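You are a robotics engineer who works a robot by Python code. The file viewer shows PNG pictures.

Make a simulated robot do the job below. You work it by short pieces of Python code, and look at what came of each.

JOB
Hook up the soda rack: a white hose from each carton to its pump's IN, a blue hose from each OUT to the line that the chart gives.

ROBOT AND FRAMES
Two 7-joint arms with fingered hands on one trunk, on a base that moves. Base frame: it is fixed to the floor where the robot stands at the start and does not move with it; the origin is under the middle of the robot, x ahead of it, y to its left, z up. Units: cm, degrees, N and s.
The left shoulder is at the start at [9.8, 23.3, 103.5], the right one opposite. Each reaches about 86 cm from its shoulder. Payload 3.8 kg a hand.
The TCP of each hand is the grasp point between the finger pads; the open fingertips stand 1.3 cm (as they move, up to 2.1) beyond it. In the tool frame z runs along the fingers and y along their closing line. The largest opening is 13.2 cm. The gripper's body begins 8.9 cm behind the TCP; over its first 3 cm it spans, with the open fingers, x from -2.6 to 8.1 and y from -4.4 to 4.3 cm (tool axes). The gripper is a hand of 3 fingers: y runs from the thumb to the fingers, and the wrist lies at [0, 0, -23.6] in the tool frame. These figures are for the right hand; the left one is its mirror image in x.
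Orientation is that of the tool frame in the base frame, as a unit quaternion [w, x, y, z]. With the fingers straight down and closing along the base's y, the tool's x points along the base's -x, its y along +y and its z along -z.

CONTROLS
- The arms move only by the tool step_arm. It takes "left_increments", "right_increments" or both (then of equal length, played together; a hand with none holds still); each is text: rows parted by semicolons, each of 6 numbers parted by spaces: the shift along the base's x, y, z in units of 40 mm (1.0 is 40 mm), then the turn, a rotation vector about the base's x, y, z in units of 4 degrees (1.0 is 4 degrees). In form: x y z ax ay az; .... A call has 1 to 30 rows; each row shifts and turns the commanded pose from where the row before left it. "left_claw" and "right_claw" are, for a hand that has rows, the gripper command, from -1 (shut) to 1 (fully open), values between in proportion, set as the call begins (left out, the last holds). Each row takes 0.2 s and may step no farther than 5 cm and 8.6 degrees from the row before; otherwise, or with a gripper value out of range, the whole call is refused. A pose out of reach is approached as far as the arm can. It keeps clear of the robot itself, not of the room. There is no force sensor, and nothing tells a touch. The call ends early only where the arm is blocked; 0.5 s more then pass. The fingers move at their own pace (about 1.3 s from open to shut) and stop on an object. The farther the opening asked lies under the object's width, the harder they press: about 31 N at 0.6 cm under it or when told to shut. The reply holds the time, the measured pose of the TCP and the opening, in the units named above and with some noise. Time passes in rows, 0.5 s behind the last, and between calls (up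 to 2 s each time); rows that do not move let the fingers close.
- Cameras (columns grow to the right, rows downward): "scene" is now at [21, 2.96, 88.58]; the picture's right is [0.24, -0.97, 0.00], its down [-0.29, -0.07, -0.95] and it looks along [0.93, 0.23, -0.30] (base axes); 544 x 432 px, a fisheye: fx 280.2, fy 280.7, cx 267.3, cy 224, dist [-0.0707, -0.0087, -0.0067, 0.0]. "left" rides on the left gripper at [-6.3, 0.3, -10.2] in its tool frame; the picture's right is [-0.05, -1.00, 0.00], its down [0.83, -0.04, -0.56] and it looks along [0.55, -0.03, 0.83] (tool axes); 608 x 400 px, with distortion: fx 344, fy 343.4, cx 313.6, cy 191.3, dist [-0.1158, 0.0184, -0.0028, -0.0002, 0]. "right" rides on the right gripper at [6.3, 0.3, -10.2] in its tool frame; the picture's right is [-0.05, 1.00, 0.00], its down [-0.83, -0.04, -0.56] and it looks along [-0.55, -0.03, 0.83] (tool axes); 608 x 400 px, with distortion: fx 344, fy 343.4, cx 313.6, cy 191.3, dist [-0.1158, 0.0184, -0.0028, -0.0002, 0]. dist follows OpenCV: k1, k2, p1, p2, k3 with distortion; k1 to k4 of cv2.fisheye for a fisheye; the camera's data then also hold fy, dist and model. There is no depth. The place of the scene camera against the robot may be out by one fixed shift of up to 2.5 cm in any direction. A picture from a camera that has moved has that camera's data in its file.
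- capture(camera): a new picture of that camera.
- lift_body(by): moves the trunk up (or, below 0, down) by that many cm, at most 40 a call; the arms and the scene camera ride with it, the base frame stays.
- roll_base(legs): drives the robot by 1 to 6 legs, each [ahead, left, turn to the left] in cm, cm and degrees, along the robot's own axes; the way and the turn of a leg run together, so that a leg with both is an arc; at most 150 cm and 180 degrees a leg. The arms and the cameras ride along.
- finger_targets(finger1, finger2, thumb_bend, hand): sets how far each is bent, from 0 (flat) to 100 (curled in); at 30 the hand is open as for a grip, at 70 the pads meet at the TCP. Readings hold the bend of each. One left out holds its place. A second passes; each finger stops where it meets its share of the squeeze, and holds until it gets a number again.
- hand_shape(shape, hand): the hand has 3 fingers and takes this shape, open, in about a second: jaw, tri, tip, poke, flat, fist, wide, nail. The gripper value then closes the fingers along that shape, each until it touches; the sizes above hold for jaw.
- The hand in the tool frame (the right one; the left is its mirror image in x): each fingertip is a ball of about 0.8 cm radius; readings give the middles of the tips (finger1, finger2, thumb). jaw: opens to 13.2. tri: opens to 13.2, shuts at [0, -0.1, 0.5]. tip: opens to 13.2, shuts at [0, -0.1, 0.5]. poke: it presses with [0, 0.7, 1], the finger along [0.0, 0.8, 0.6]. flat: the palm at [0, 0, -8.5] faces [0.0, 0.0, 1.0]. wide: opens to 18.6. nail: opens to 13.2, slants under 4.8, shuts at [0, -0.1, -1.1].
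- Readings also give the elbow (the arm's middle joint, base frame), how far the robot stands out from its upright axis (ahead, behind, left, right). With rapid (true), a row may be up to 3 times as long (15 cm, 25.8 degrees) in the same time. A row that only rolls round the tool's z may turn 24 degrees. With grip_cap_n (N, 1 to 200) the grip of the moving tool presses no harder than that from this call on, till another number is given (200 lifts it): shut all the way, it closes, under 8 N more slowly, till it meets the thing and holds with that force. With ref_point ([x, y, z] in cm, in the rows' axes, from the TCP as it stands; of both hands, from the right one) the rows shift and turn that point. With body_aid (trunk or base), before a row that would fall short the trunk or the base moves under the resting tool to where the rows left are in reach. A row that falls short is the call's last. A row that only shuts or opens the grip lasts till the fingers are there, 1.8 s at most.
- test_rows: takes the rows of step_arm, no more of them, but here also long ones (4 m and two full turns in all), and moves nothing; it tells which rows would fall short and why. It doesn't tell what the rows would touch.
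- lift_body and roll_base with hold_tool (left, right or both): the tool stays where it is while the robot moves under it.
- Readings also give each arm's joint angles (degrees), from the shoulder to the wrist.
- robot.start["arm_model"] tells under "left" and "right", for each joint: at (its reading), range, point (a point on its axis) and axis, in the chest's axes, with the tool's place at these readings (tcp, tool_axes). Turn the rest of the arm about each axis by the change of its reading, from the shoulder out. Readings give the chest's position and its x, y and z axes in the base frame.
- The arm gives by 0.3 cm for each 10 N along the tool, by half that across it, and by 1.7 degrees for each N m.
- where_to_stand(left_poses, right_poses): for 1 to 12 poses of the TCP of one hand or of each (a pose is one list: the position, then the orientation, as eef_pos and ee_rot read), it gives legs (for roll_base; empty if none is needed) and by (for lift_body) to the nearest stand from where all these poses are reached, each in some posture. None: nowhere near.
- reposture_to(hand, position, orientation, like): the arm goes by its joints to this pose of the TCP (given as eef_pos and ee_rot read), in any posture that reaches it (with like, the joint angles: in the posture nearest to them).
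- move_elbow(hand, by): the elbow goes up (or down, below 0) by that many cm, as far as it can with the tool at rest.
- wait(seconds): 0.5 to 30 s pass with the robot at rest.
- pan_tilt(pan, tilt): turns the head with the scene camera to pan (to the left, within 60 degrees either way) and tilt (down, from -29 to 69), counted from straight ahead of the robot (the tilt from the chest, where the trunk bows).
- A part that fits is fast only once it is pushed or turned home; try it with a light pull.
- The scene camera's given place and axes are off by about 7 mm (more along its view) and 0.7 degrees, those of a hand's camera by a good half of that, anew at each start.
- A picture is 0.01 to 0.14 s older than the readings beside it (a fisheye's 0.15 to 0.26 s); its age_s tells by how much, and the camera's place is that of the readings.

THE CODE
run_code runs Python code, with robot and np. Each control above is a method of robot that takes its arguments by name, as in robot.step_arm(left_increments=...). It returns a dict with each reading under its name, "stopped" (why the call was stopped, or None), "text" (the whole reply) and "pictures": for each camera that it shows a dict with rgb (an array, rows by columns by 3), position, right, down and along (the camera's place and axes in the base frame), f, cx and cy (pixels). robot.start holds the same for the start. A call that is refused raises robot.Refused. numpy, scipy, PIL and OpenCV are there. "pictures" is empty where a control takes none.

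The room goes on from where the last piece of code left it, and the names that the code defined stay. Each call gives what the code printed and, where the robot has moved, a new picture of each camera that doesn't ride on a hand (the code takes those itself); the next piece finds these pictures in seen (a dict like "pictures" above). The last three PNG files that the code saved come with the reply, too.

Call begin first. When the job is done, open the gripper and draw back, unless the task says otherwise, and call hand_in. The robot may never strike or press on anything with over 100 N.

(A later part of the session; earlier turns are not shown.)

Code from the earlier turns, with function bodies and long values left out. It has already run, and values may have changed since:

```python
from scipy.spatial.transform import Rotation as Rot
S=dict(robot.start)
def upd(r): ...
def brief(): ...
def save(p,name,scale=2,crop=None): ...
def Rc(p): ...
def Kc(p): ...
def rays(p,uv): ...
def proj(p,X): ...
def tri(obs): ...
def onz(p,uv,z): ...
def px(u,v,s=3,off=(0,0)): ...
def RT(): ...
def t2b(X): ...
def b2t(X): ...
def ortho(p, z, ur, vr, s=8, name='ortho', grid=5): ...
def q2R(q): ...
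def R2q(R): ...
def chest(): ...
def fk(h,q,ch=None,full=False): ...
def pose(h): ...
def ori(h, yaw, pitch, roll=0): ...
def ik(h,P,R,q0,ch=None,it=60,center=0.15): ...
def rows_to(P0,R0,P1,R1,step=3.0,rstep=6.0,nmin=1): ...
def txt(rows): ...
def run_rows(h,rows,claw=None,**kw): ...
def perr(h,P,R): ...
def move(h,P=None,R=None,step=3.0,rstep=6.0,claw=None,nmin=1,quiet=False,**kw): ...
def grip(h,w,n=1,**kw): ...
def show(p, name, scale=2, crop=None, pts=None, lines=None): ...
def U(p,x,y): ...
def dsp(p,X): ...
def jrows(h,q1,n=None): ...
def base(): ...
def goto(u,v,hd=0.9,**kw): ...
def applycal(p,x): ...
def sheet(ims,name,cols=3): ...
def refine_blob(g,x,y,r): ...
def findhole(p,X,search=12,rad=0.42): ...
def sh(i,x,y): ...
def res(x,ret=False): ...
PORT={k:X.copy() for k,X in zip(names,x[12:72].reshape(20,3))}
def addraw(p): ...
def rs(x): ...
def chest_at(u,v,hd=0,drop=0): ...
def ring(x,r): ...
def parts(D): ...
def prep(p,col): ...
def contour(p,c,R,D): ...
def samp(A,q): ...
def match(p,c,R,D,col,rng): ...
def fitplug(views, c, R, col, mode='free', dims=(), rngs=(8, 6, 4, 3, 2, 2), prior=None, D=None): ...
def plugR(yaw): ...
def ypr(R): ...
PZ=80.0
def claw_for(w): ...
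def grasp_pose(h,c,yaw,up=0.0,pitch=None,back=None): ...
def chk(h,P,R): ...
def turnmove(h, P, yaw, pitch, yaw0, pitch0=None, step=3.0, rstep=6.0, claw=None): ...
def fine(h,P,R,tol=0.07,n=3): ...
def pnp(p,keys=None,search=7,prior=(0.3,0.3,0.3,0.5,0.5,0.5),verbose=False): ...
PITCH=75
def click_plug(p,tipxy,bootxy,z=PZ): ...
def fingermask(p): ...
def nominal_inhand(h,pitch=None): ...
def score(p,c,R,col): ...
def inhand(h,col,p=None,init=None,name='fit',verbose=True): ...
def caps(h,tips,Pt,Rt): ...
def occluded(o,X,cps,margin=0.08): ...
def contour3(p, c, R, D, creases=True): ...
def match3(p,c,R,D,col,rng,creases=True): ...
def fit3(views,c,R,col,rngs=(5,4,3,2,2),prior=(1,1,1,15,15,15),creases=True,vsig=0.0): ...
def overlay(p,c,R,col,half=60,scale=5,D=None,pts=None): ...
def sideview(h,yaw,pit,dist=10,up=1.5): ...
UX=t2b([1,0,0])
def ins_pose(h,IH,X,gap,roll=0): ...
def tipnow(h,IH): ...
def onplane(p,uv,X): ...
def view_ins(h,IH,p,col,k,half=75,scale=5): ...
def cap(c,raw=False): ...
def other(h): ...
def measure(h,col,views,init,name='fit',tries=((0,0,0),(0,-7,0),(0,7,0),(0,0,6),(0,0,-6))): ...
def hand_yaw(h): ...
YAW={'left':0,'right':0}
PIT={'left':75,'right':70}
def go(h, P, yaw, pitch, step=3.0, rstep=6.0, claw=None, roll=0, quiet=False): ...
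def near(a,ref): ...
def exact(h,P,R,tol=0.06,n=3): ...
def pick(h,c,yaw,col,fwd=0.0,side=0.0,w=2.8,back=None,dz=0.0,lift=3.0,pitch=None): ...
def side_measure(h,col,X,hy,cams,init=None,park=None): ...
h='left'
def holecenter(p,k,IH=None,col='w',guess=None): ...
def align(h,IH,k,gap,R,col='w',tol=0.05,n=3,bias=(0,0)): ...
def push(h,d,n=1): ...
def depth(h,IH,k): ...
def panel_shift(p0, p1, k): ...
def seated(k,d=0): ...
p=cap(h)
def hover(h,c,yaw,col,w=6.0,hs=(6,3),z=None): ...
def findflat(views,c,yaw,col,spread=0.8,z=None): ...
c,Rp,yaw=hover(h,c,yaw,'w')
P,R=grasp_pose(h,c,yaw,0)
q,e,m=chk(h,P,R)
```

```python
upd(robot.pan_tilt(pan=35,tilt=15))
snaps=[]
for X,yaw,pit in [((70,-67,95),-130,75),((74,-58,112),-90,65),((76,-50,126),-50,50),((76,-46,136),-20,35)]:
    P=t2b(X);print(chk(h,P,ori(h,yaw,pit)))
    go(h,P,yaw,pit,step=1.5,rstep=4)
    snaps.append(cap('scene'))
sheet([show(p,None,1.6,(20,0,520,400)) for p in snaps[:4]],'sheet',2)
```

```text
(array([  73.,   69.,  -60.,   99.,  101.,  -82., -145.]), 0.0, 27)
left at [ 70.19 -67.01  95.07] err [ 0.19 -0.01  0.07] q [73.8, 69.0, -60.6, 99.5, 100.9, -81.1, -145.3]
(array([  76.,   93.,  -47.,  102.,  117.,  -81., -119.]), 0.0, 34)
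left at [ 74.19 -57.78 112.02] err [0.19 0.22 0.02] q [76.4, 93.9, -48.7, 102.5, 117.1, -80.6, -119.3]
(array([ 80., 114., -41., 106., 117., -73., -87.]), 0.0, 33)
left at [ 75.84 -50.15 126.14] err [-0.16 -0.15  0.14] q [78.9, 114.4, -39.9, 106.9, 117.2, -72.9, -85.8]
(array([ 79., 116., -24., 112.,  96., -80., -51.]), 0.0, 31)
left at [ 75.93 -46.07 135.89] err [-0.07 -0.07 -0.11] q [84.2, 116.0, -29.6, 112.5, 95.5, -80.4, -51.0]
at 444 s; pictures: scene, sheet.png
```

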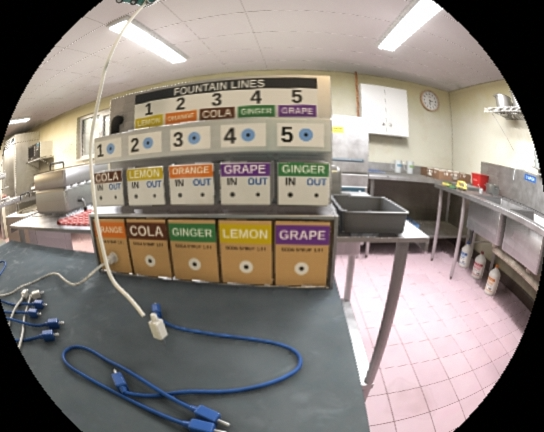

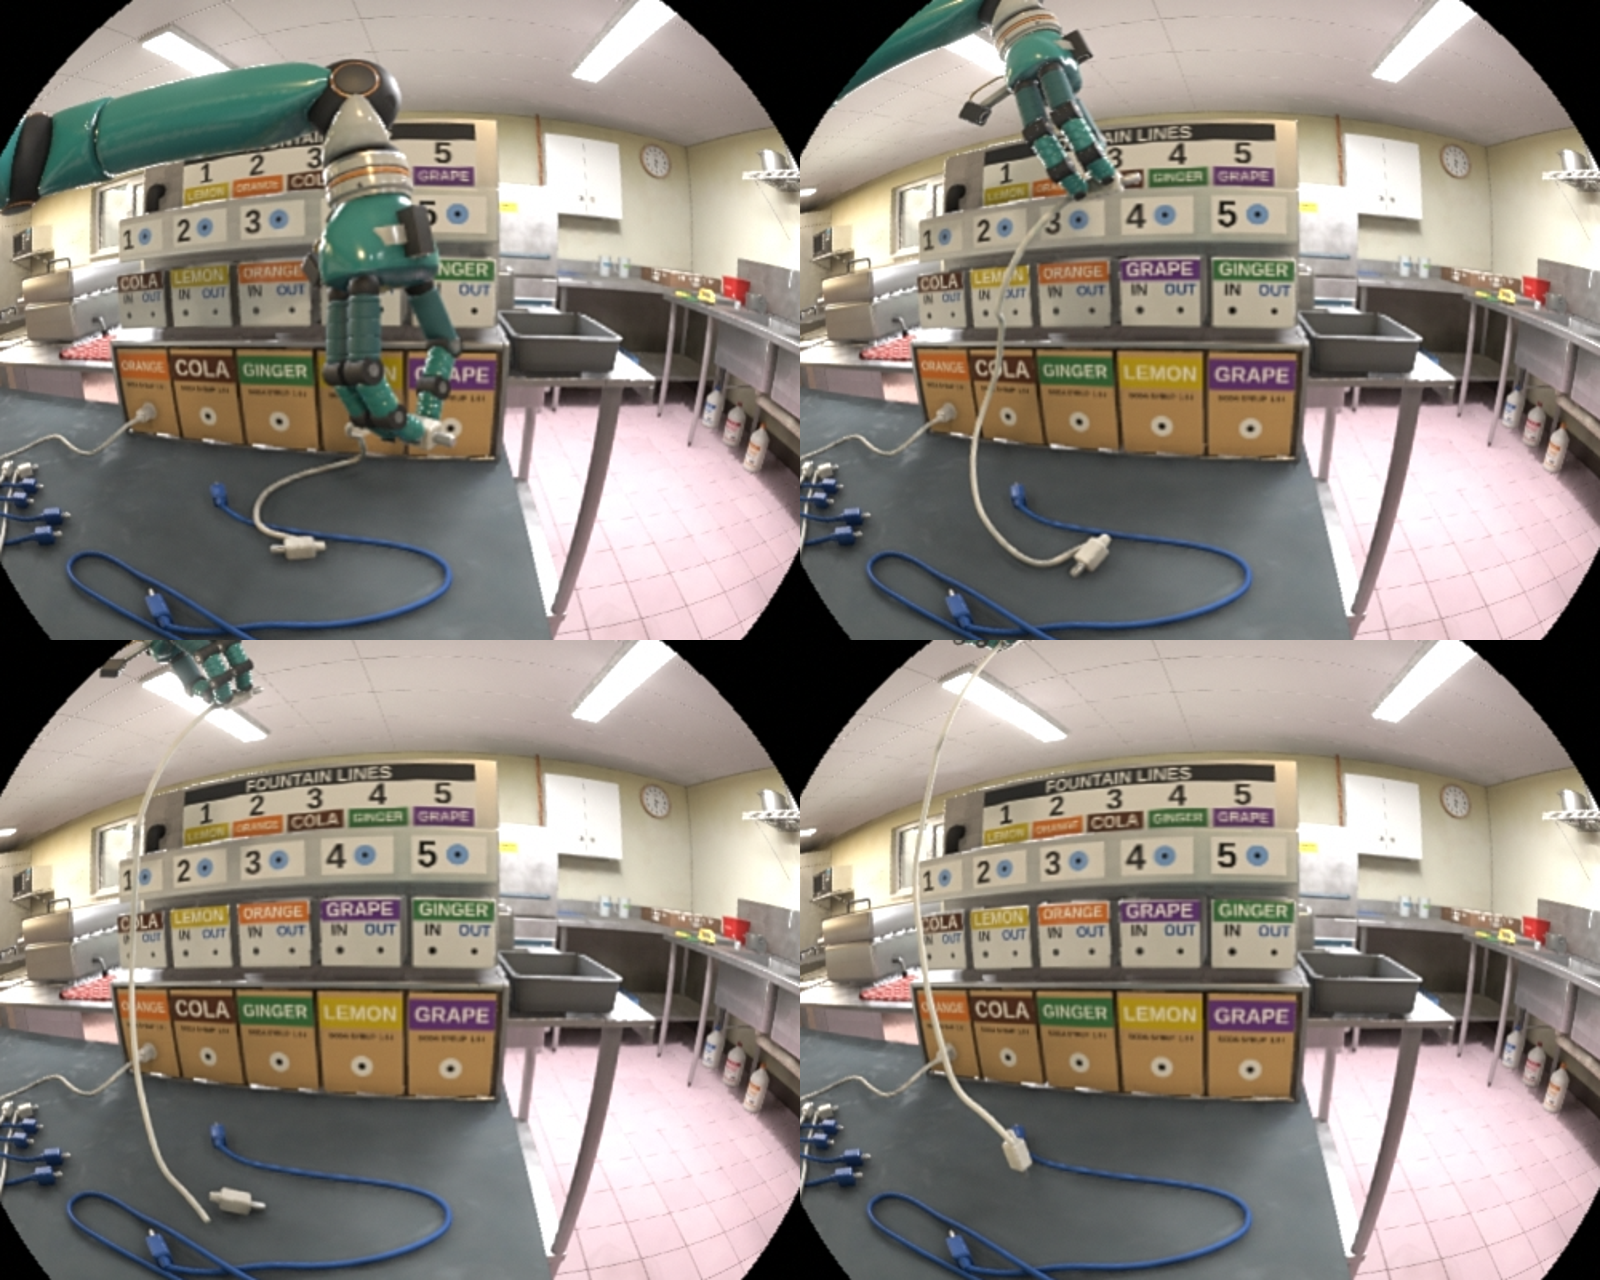

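```python
snaps=[]
for X,yaw,pit in [((87,-68,136),10,30),((86,-66,128),20,35),((82,-54,114),20,55),((78,-42,100),10,70),((75,-36,93),-10,75)]:
    P=t2b(X);print(chk(h,P,ori(h,yaw,pit)))
    go(h,P,yaw,pit,step=1.5,rstep=4)
    snaps.append(cap('scene'))
sheet([show(p,None,1.6,(20,0,520,400)) for p in snaps[:4]],'sheet',2)
goto(19,-46,-30,hold_tool='left')
```

```text
(array([ 117.,   58.,  -68.,   80.,   50., -105.,  -18.]), 0.0, 10)
left at [ 86.95 -67.88 136.05] err [-0.05  0.12  0.05] q [113.3, 55.7, -58.8, 80.1, 43.8, -109.2, -22.1]
(array([ 120.,   60.,  -82.,   86.,   60., -106.,   -1.]), 0.0, 9)
left at [ 85.9  -66.01 127.97] err [-0.1  -0.01 -0.03] q [118.1, 59.3, -79.4, 85.6, 59.0, -107.7, -1.3]
(array([108.,  84., -82., 108.,  76., -96.,   4.]), 0.0, 19)
left at [ 81.88 -54.08 114.12] err [-0.12 -0.08  0.12] q [105.7, 83.6, -80.2, 108.2, 75.6, -96.6, 4.1]
(array([ 84., 106., -82., 118.,  83., -70., -16.]), 0.0, 26)
left at [ 78.12 -42.01  99.99] err [ 0.12 -0.01 -0.01] q [87.0, 106.2, -85.0, 117.6, 82.5, -70.1, -15.7]
(array([ 72., 115., -87., 117.,  88., -51., -47.]), 0.0, 27)
left at [ 74.89 -35.93  92.95] err [-0.11  0.07 -0.05] q [77.1, 114.7, -92.4, 117.9, 86.9, -51.1, -47.0]
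base [ 19.1  -45.98 -29.8 ] None
at 466 s; pictures: scene, sheet.png
```

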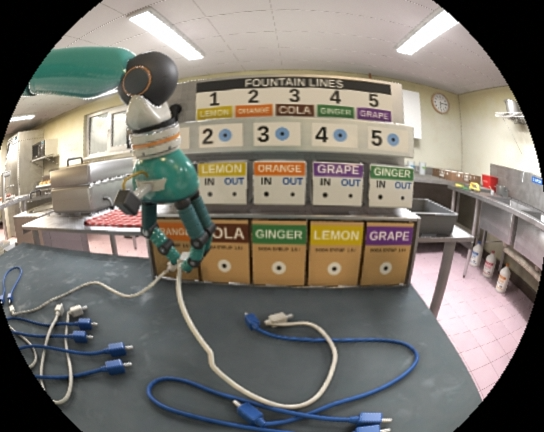

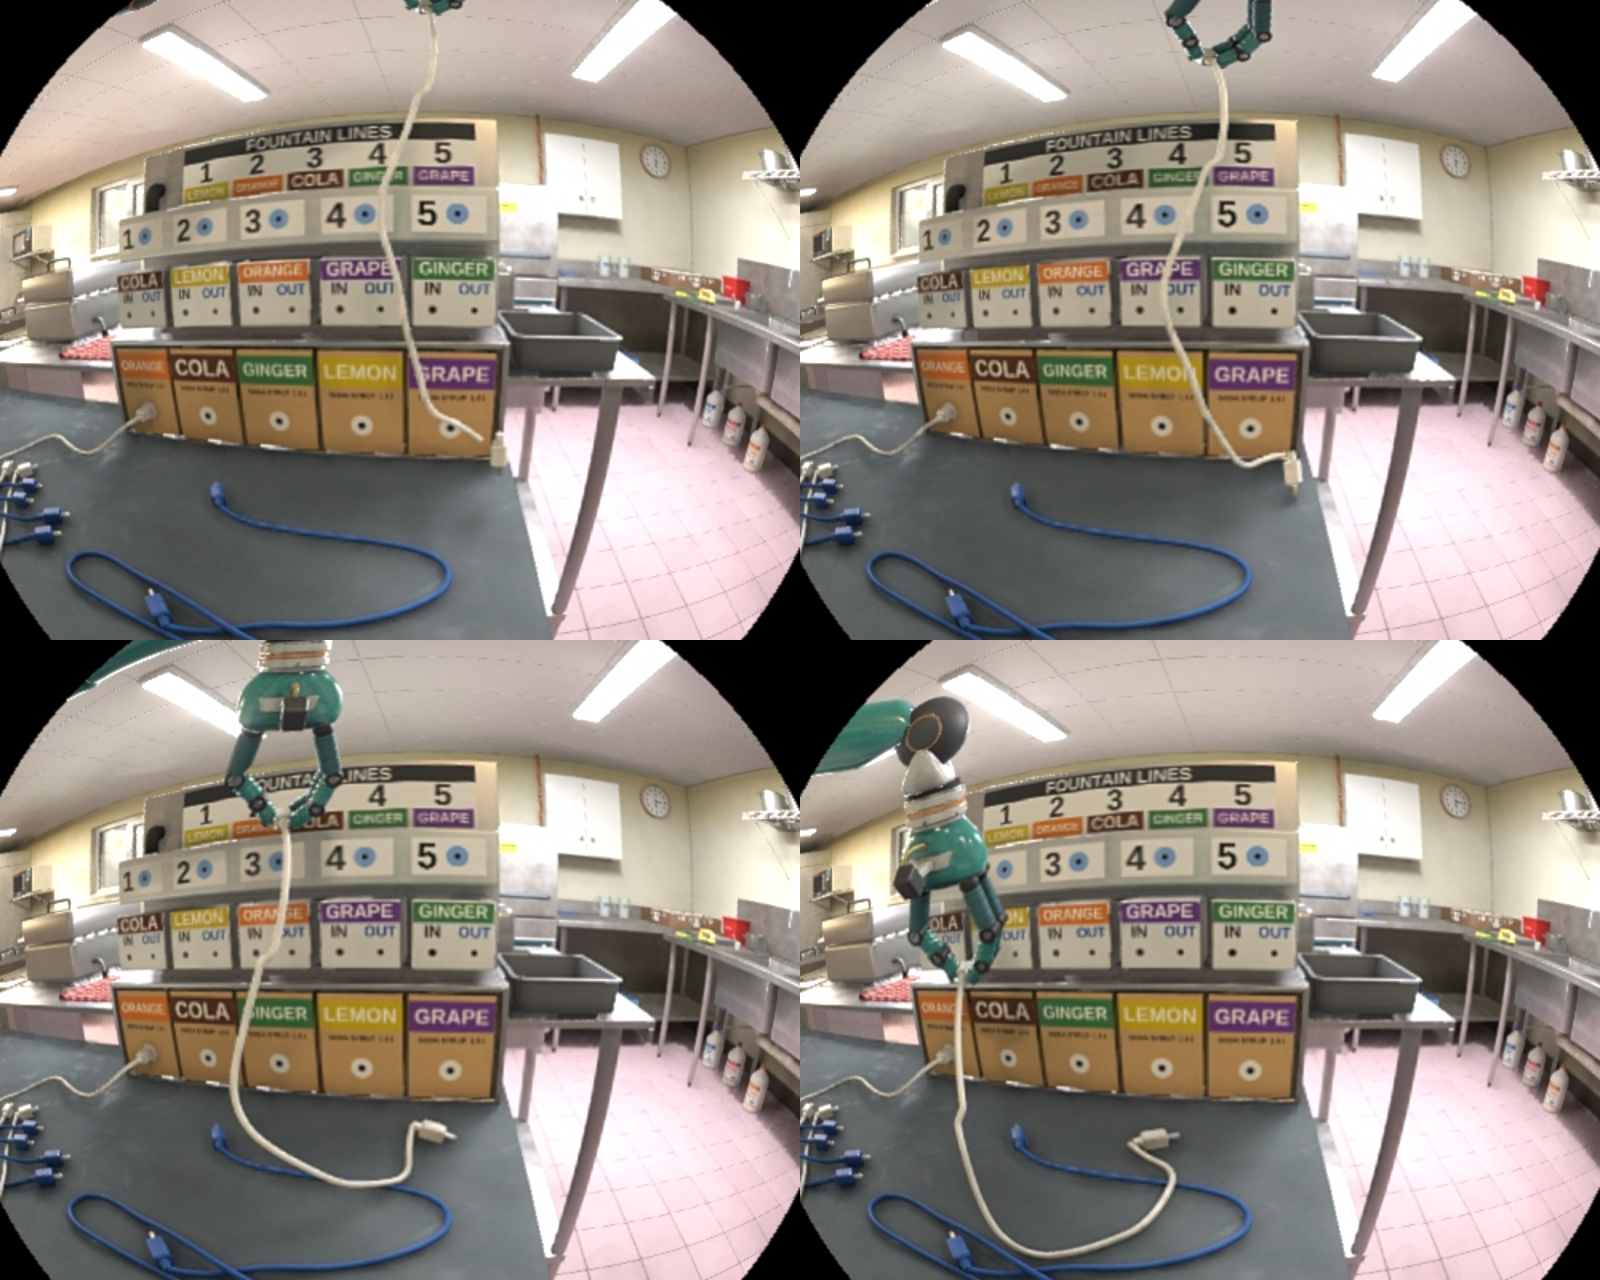

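```python
YAW['right']=0;PIT['right']=70
print(b2t(pose('right')[0]))
IH,views=side_measure('left','w',(73,-38,93),-30,[(64,48,10,2),(72,60,9,3)])
go('right',t2b([48,-78,104]),0,70,claw=0,quiet=True)
```

```text
[ 48.2  -78.62 103.77]
  sc 0.63 c [ 0.47 -0.1   0.92] tip [ 3.16 -0.68  1.38] ypr [11.98 -5.21  3.22] off 0.06
  sc 0.62 c [ 0.48 -0.1   0.92] tip [ 3.17 -0.67  1.4 ] ypr [11.92 -4.96  3.45] off 0.05
  sc 0.54 c [ 0.44 -0.05  0.76] tip [ 3.17 -0.09  1.33] ypr [  0.77  -3.07 -16.17] off 0.03
at 477 s; pictures: scene, fit.png
```

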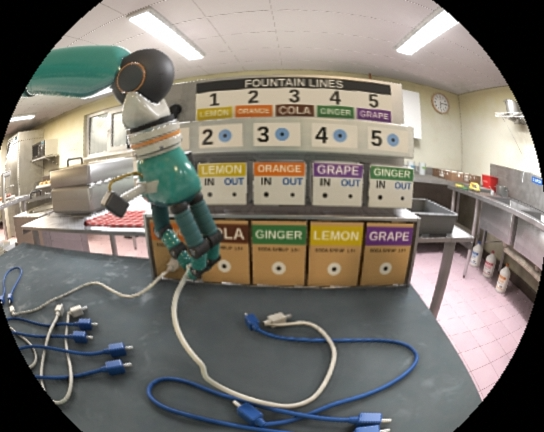

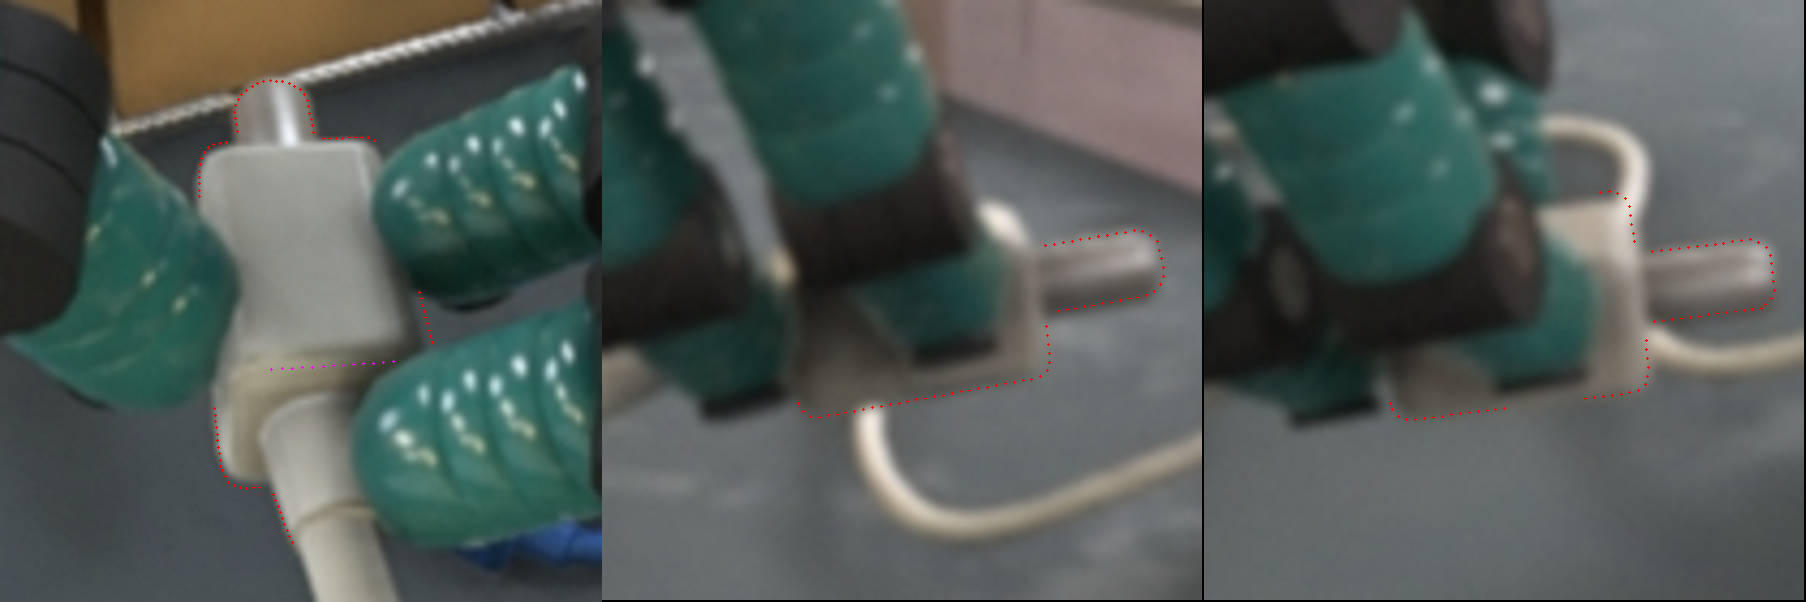

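```python
def approach(h,IH,k,col,roll=0,relax=0.0,via=(-4,0,1)):
    P,R=ins_pose(h,IH,PORT[k],1.3,roll)
    if relax:
        R=Rot.from_rotvec(t2b([0,-1,0])*np.radians(relax)).as_matrix()@R;P=PORT[k]-1.3*UX-R@(IH[0]+2.795*IH[1][:,0])
    q,e,m=chk(h,P+3.3*UX,R)
    if e>0.1: raise RuntimeError('reach %s %s'%(q,e))
    go(h,P+t2b(via),0,PITCH,step=2,quiet=True);move(h,P+t2b(via),R,quiet=True);move(h,P,R,step=1.2,quiet=True)
    p1,e=align(h,IH,k,1.3,R,col,tol=0.1,n=1)
    push(h,[-e[0]-0.55,-e[1],-e[2]])
    p2,e=align(h,IH,k,0.55,R,col,tol=0.06,n=3)
    return R,e,[p1,p2]
def drive(h,IH,k,col,e,pics,maxlag=0.9):
    cmd=e[0]
    push(h,[0.1-cmd,-e[1]*.5,-e[2]*.5]);cmd=0.1
    p,e=depth(h,IH,k);print('  cmd %.2f'%cmd,e);pics.append(p)
    push(h,[0.4,0,0]);cmd+=0.4
    p,e=depth(h,IH,k);print('  cmd %.2f'%cmd,e);pics.append(p)
    if e[0]<0.19:
        push(h,[0.12,0,0]);cmd+=0.12
        p,e=depth(h,IH,k);print('  cmd %.2f'%cmd,e);pics[-1]=p
        if e[0]<0.22:
            push(h,[-cmd-0.6,0,0]);print('NOT ENTERED');return False,cmd,e
    while True:
        lag=cmd-e[0]
        if lag>maxlag-0.05 or cmd>2.4: break
        d=min(0.3,maxlag-lag+0.04);push(h,[d,0,0]);cmd+=d
        p,e=depth(h,IH,k);print('  cmd %.2f'%cmd,e)
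    pics.append(p)
    return True,cmd,e
def release(h,IH,k,cmd,e,w=2.6,up=3.5,pull=True):
    lag=cmd-e[0]
    push(h,[-lag*0.6,0,0]);push(h,[-lag*0.4-(0.2 if pull else 0),0,0])
    p,e2=depth(h,IH,k);print('  after light pull',e2)
    if pull: push(h,[0.2,0,0])
    grip(h,claw_for(w),n=3)
    pa=cap(h);P,R=pose(h);move(h,P-0.8*UX+[0,0,up],R,step=1,quiet=True)
    return pa,cap(h)
def insert(h,IH,k,col,roll=0,relax=0.0,rel=True,w=2.6):
    R,e,pics=approach(h,IH,k,col,roll,relax)
    ok,cmd,e=drive(h,IH,k,col,e,pics)
    ims=[view_ins(h,IH,p,col,k,70,3.2) for p in pics]
    if ok and rel and e[0]>1.22:
        for p in release(h,IH,k,cmd,e,w): ims.append(overlay(p,*seated(k),col,70,3.2))
    sheet(ims,'ins',4)
    return ok,cmd,e
st=insert('left',IH,'C2','w',relax=1.5);print(st)
```

```text
gap 1.34  dv -0.12 dz 0.06 | hole off [-0.11 -0.08] r 0.46 con 113 n 45
  gap 1.32  dv -0.00 dz -0.07 | hole off [0.   0.08] r 0.45 con 113 n 45
  gap 0.57  dv -0.00 dz 0.05 | hole off [-0.05  0.09] r 0.46 con 86 n 25
  cmd 0.10 [ 0.08 -0.03 -0.04]
  cmd 0.50 [ 0.38 -0.03  0.09]
  cmd 0.80 [ 0.56  0.01 -0.01]
  cmd 1.10 [ 0.79 -0.02 -0.02]
  cmd 1.40 [ 0.84  0.   -0.09]
  cmd 1.70 [0.92 0.04 0.02]
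  cmd 1.86 [ 1.23  0.1  -0.02]
  cmd 2.16 [1.4  0.14 0.  ]
  cmd 2.34 [ 1.34  0.11 -0.02]
  after light pull [1.28 0.09 0.14]
(True, np.float64(2.341080643446493), array([ 1.34,  0.11, -0.02]))
at 492 s; pictures: scene, ins.png
```

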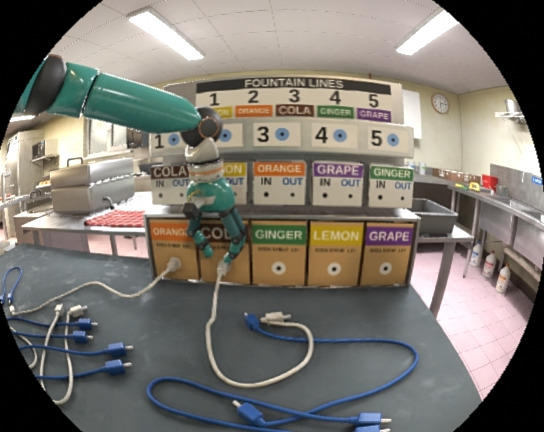

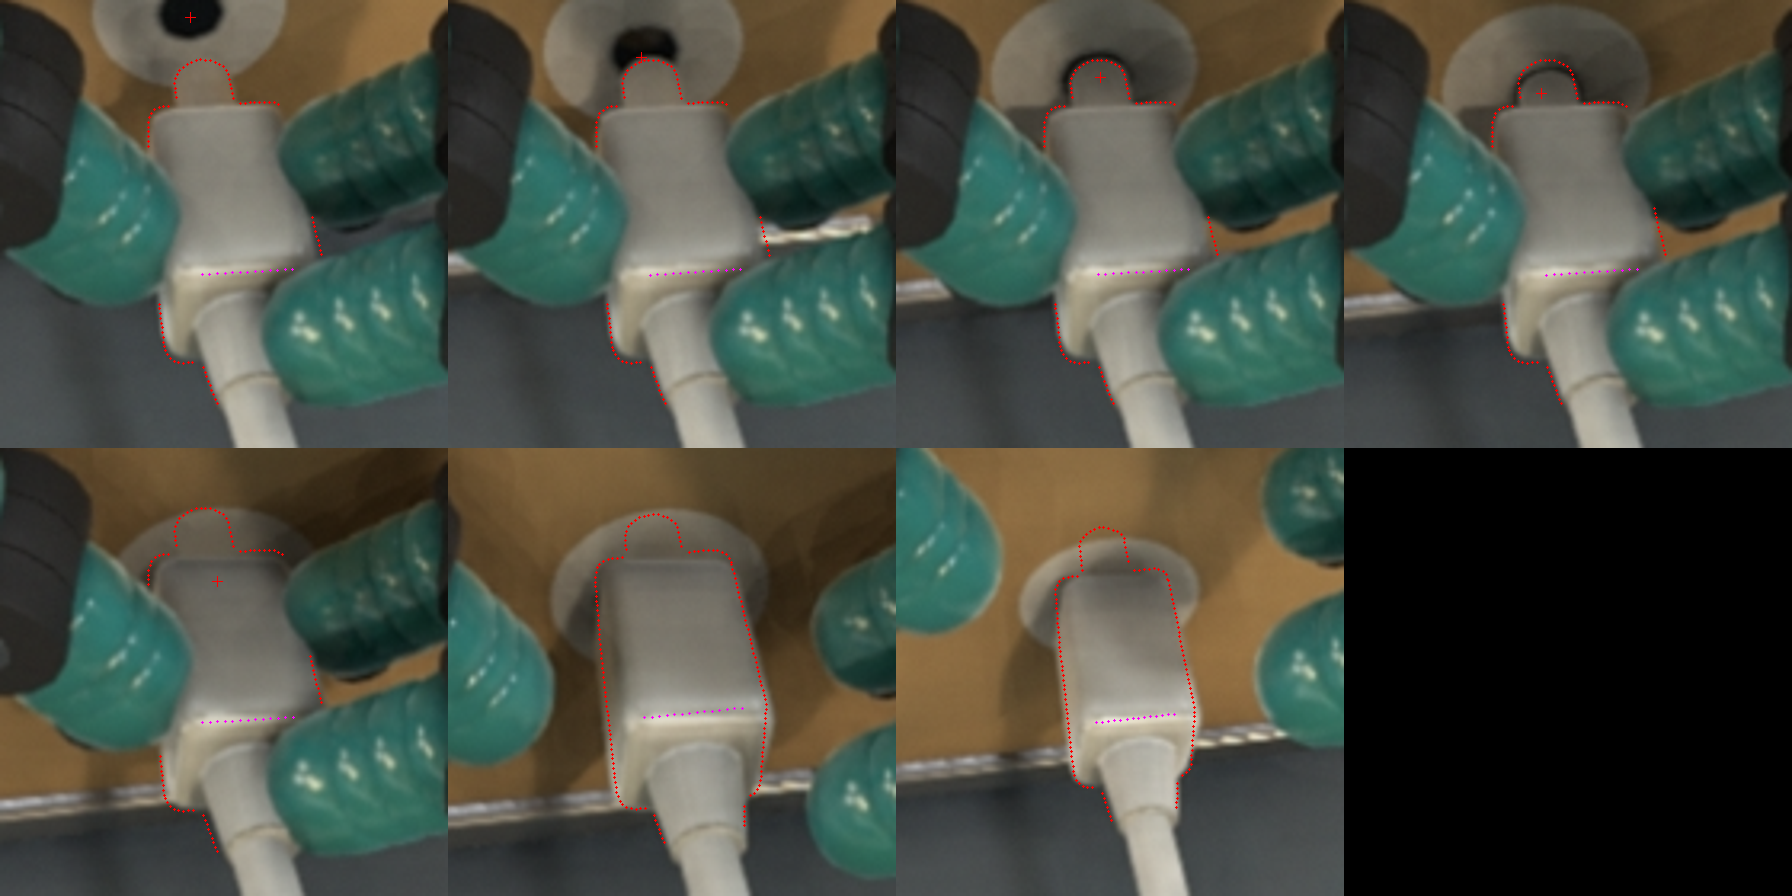

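```python
go(h,t2b([84,-37,92]),-12,78,step=2,quiet=True)
go(h,t2b([75,-47,90]),-12,88,claw=claw_for(10))
p=cap(h);show(p,'l',2)
```

```text
left at [ 75.02 -47.16  89.93] err [ 0.02 -0.16 -0.07] q [90.0, 66.5, -90.0, 96.0, 94.0, -70.9, -24.9]
at 495 s; pictures: scene, l.png
```

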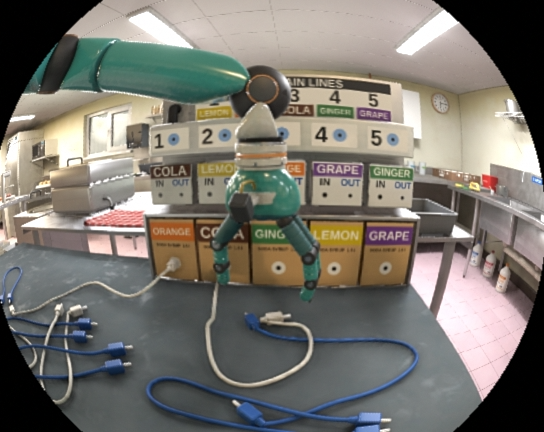

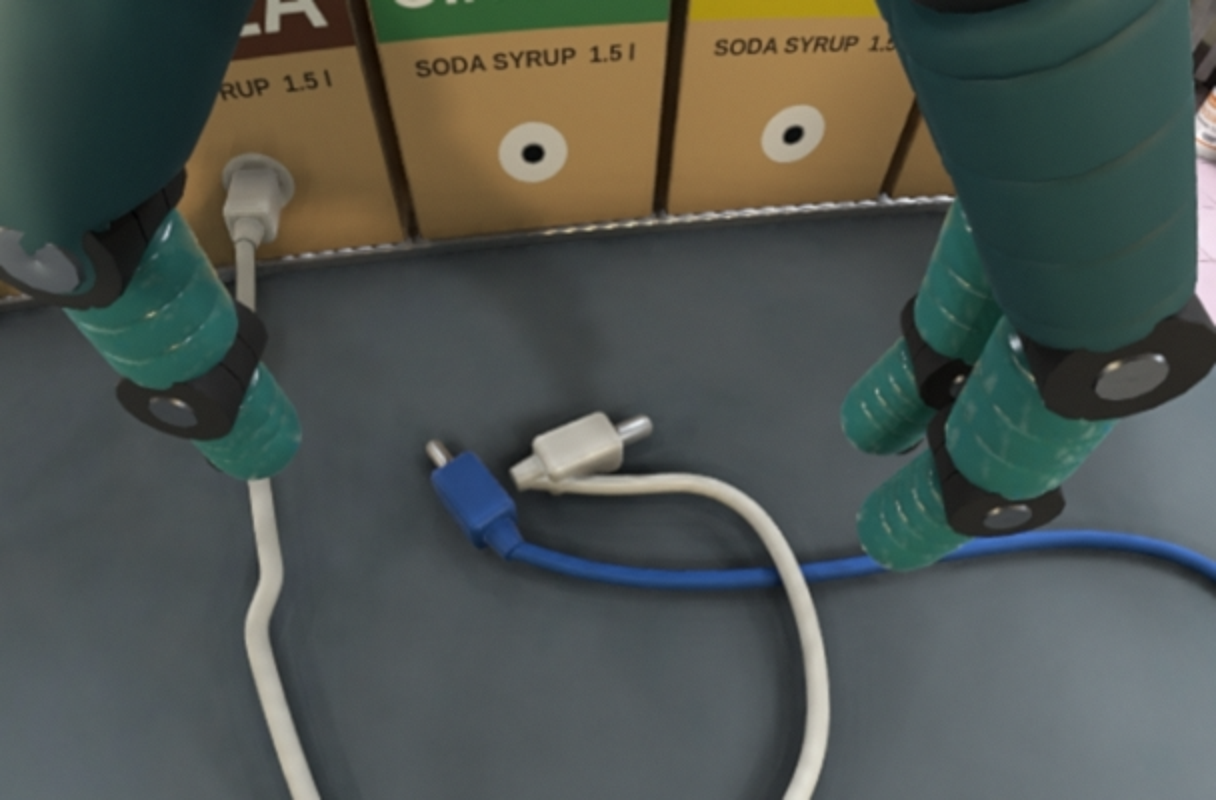

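```python
def swivel(h,c,yaw,dyaw,shift=(0,0),w=2.5,ahead=0.7,z=80.55):
    B=np.array(c)-2.3*plugR(yaw)[:,0];B[2]=z
    def pz(y,f):
        R=ori(h,y,88);G=B+t2b([shift[0]*f,shift[1]*f,0])+(2.3+ahead)*plugR(y)[:,0];return G-0.48*R[:,2],R
    for y,f in((yaw,0),(yaw+dyaw,1)):
        q,e,m=chk(h,*pz(y,f))
        if e>0.2: raise RuntimeError('reach %s'%q)
    P,R=pz(yaw,0);go(h,P+[0,0,3],yaw,88,claw=claw_for(w),quiet=True);grip(h,claw_for(w),n=2);cap(h)
    move(h,P,R,step=0.7,quiet=True);pa=cap(h)
    n=int(abs(dyaw)/6)+1;rows=[];Pa,Ra=pose(h)
    for i in range(1,n+1):
        Pb,Rb=pz(yaw+dyaw*i/n,i/n);rows+=rows_to(Pa,Ra,Pb,Rb,1,7);Pa,Ra=Pb,Rb
    run_rows(h,rows);YAW[h]=yaw+dyaw;pb=cap(h)
    move(h,Pb+[0,0,3],Rb,step=1,quiet=True)
    go(h,Pb+[0,0,6]-1.5*plugR(yaw+dyaw)[:,0],yaw+dyaw,80,claw=claw_for(7),quiet=True);grip(h,claw_for(7));pc=cap(h)
    sheet([show(p,None,2.5,(170,100,410,340)) for p in(pa,pb)],'sw',2)
    return pc
c,yaw=click_plug(p,(650,423),(517,475))
p=swivel(h,c,yaw,135);show(p,'l',2)
```

```text
click [ 81.2  -48.09  80.  ] -73.5 len 5.09
at 506 s; pictures: scene, sw.png, l.png
```

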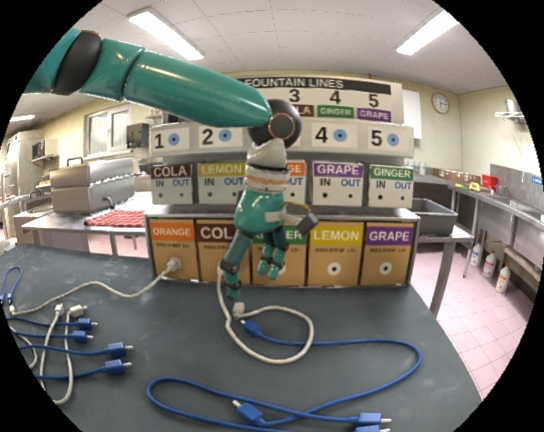

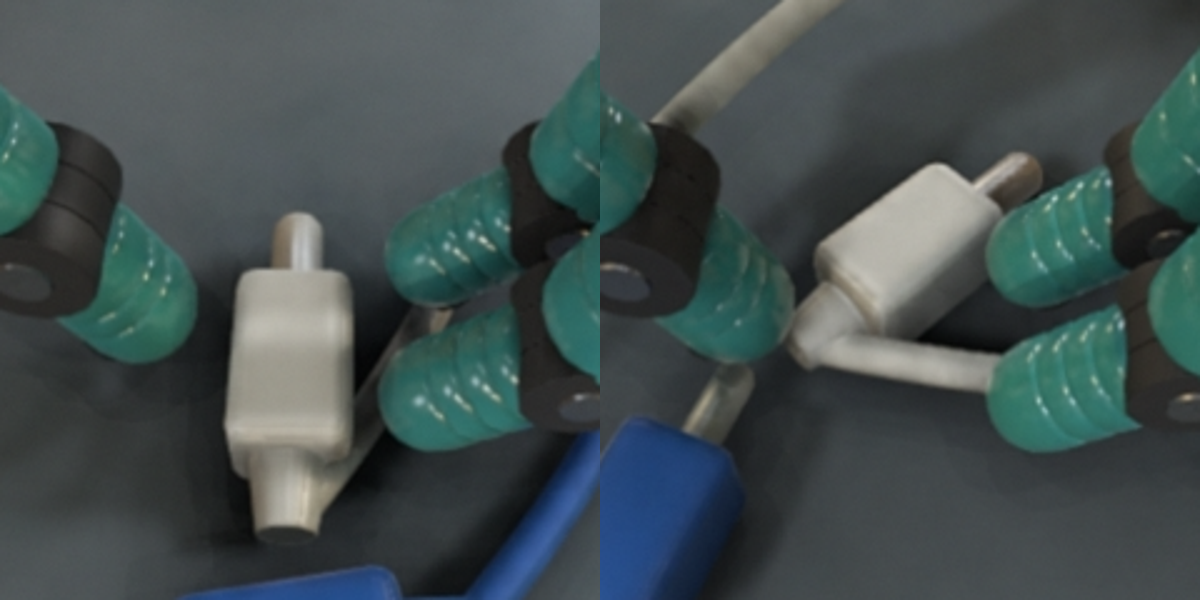

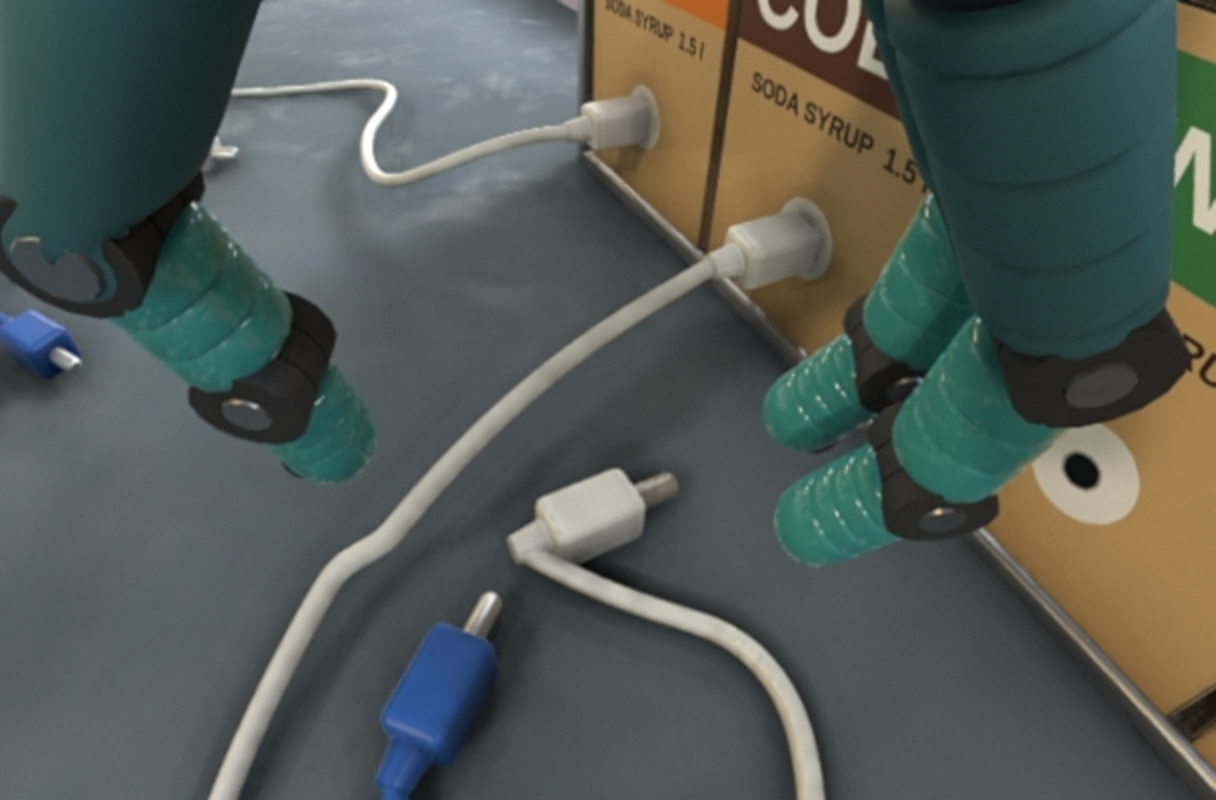

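```python
c,yaw=click_plug(p,(676,484),(514,546))
va,vb,vc=pick(h,c,yaw,'w',fwd=0.8,w=2.8,back=-0.6,pitch=88,dz=-0.1,lift=2)
snap=[cap(h)]
go(h,t2b([84,-48,83]),60,88,step=1,rstep=4);snap.append(cap(h))
sheet([show(q,None,1.5) for q in snap],'sheet',2)
```

```text
click [ 83.12 -41.56  80.  ] 0.0 len 5.1
pre-grasp err [-0.02  0.01  0.06] [[-1.21, 2.26, 0.43], [1.26, 2.34, 0.51], [-0.02, -2.36, 0.35]]
closed [[-1.23, 1.91, 0.4], [1.17, 0.06, 0.08], [0.07, -0.57, 0.26]] 0.83
lifted [[-1.18, 2.06, 0.53], [1.24, -0.11, 0.12], [0.02, -0.51, 0.11]]
left at [ 84.16 -48.05  82.98] err [ 0.16 -0.05 -0.02] q [85.9, 50.7, -94.2, 61.1, 100.4, -68.5, 26.2]
at 519 s; pictures: scene, pick.png, sheet.png
```

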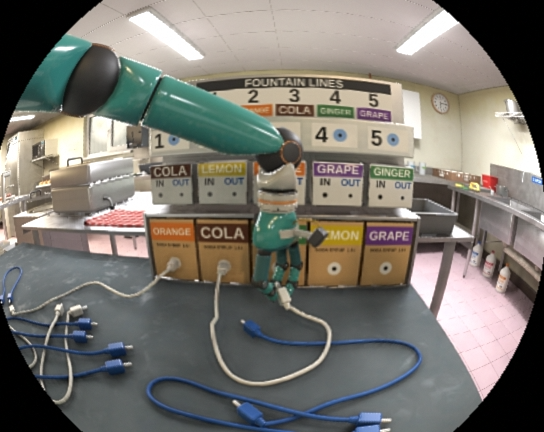

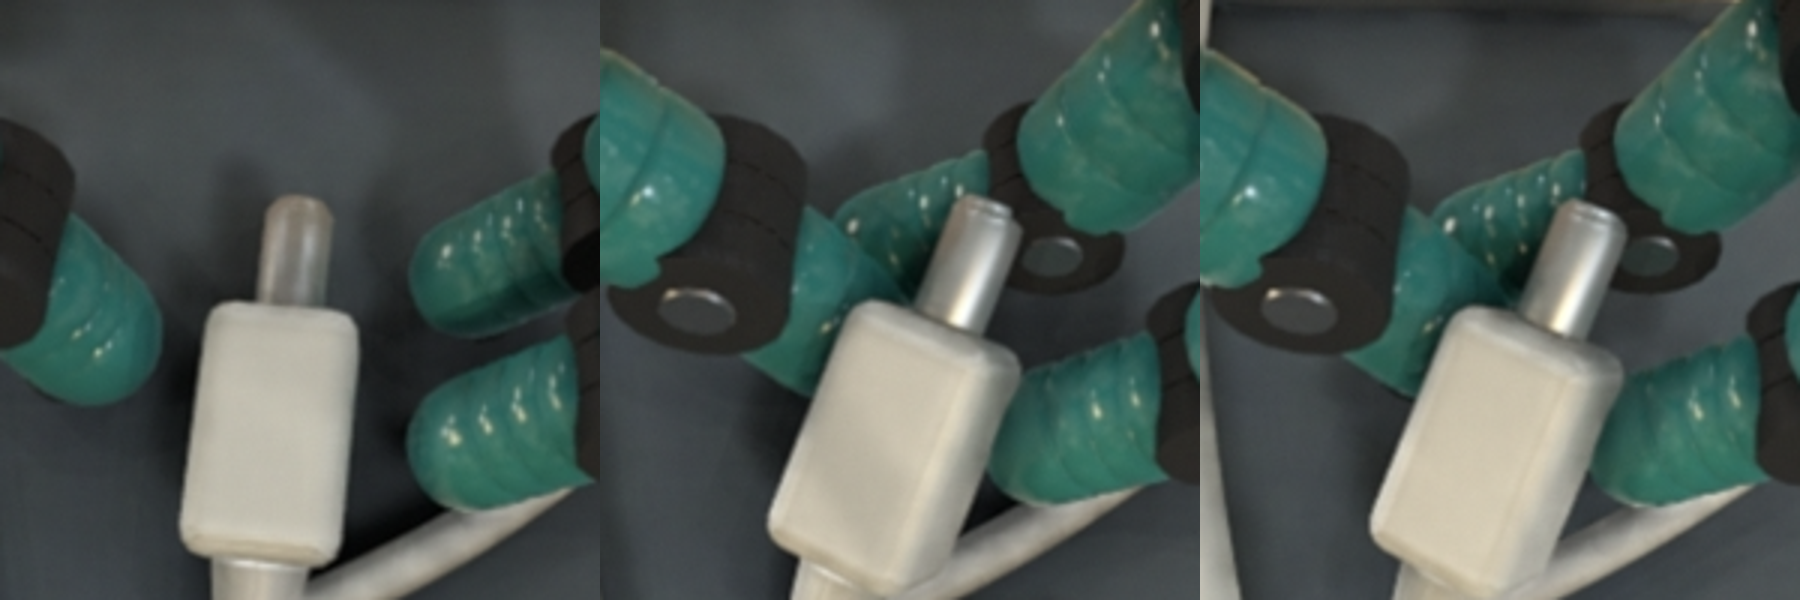

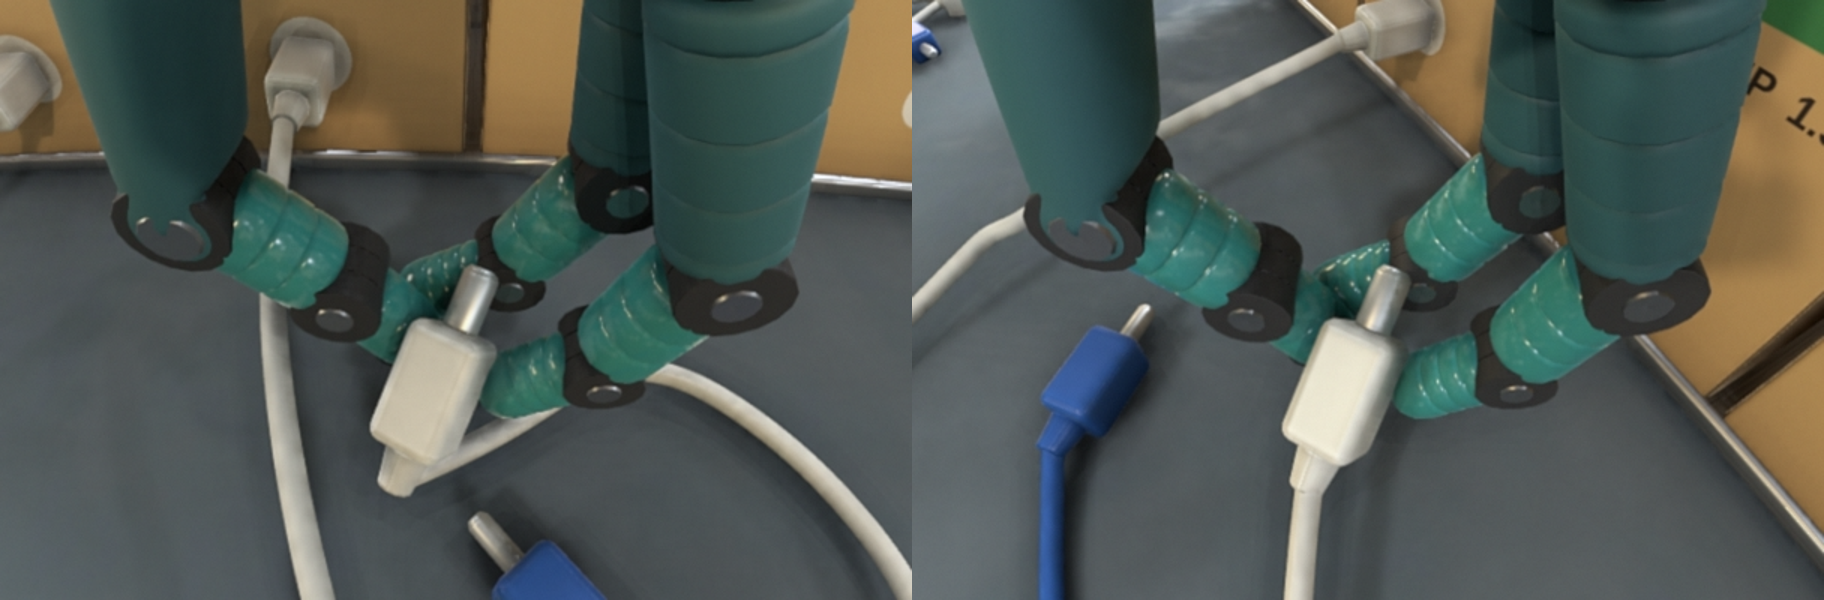

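```python
move(h,t2b([84,-47,81.0]),None,step=0.6,quiet=True)
grip(h,claw_for(5),n=3)
move(h,pose(h)[0]+[0,0,3],None,step=1,quiet=True)
go(h,t2b([81,-49,87]),50,80,claw=claw_for(7))
p=cap(h);show(p,'l',2)
```

```text
left at [ 81.05 -49.04  86.92] err [ 0.05 -0.04 -0.08] q [92.7, 53.2, -98.0, 76.3, 92.5, -72.1, 32.2]
at 525 s; pictures: scene, l.png
```

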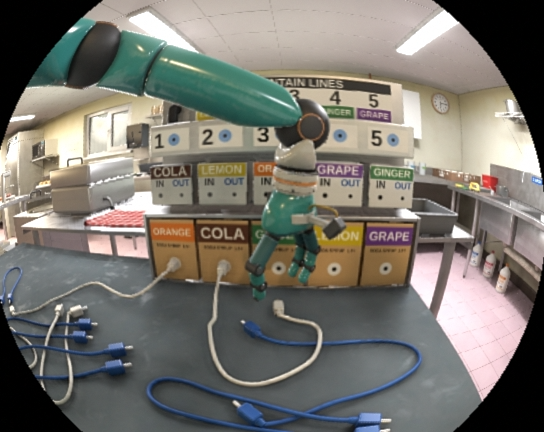

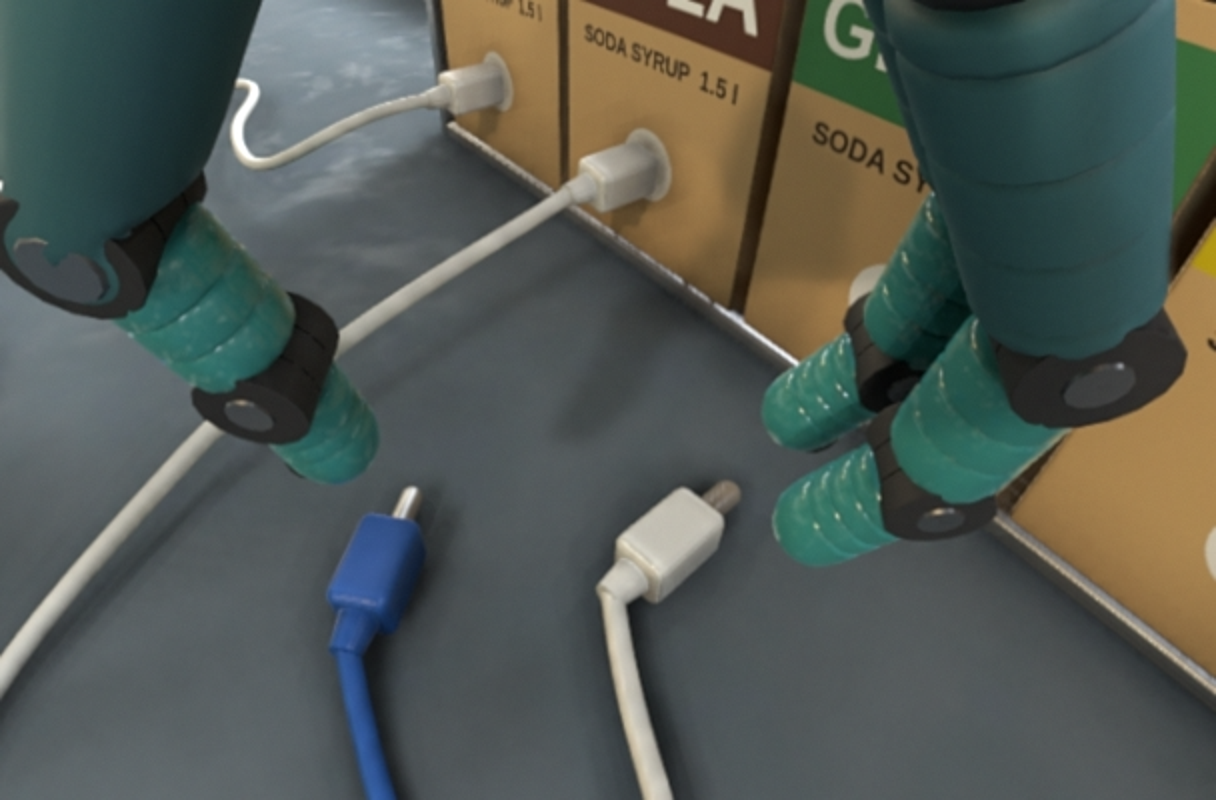

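```python
def pick(h,c,yaw,col,fwd=0.0,side=0.0,w=2.8,back=0.65,dz=0.0,lift=3.0,pitch=None,refit=True):
    pitch=pitch or PITCH
    c=np.array(c);c[2]=PZ+dz+0.03
    P,R=grasp_pose(h,c,yaw,0,pitch,back);ax=plugR(yaw)
    o=fwd*ax[:,0]+side*ax[:,1]
    q,e,m=chk(h,P,R)
    if e>0.15: raise RuntimeError('reach %s %s'%(q,e))
    go(h,P+o+[0,0,2.3],yaw,pitch,claw=claw_for(w),quiet=True);grip(h,claw_for(w),n=2);cap(h)
    move(h,P+o,R,step=0.7,quiet=True)
    if np.linalg.norm(o)>0: cap(h);move(h,P,R,step=0.5,quiet=True)
    for it in range(3):
        va=cap(h);Pm=(va['tool'][0]+va['read'][0])/2;dzz=P[2]-Pm[2]
        if not refit:
            if abs(dzz)<0.1: break
            run_rows(h,[np.r_[0,0,dzz/4,0,0,0]]);continue
        va['occ']=caps(h,va['tips'],*va['tool'])
        c1,R1=findflat([va],c,yaw,col,spread=0.4,z=PZ+dz+va['tool'][0][2]-Pm[2]);y1=near(ypr(R1)[0],yaw)
        P1,_=grasp_pose(h,c1,y1,0,pitch,back);d=P1-va['tool'][0];d[2]=dzz;dl=d@plugR(y1)
        print('  correction (fwd,left,up)',dl,'yaw %.1f'%(y1-yaw))
        if np.linalg.norm(d)>1.5: raise RuntimeError('plug moved')
        if (abs(dl[0])<0.1 and abs(dl[1])<0.2 and abs(dzz)<0.1 and abs(y1-yaw)<5) or it==2: break
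        c,yaw=c1,y1;R=ori(h,yaw,pitch);YAW[h]=yaw;move(h,va['tool'][0]+d,R,step=0.5,quiet=True)
    grip(h,-1,grip_cap_n=200);grip(h,-1,n=4)
    vb=cap(h);print('closed',S[h+'_fingertips'],S[h+'_gripper_width'])
    if lift: move(h,pose(h)[0]+[0,0,lift],None,step=1,quiet=True)
    vc=cap(h)
    x0=190 if h=='left' else 185
    sheet([show(p,None,3,(x0,110,x0+200,310)) for p in(va,vb,vc)],'pick',3)
    return va,vb,vc
c,yaw=click_plug(p,(734,490),(605,592))
c,Rp,yaw=hover(h,c,yaw,'w')
va,vb,vc=pick(h,c,yaw,'w')
```

```text
click [ 84.58 -48.44  80.  ] 4.5 len 5.09
  view [ 84.6 -48.5  80. ] [7.02 0.02 0.3 ] sc 0.89
  view [ 84.55 -48.51  80.  ] [7.22 0.07 0.27] sc 0.82
q [88.4, 56.2, -98.7, 80.0, 82.1, -59.7, -7.8]
  view [ 84.34 -48.61  80.03] [ 7.17  0.46 -0.64] sc 0.73
  correction (fwd,left,up) [-0.15  0.1  -0.03] yaw 0.0
  view [ 84.41 -48.49  80.06] [ 7.05  0.2  -0.38] sc 0.76
  correction (fwd,left,up) [-0.07 -0.03 -0.08] yaw -0.1
closed [[-1.16, 1.17, 0.47], [1.13, 1.34, 0.48], [0.04, -1.23, 0.31]] 1.16
at 535 s; pictures: scene, fit.png, pick.png
```

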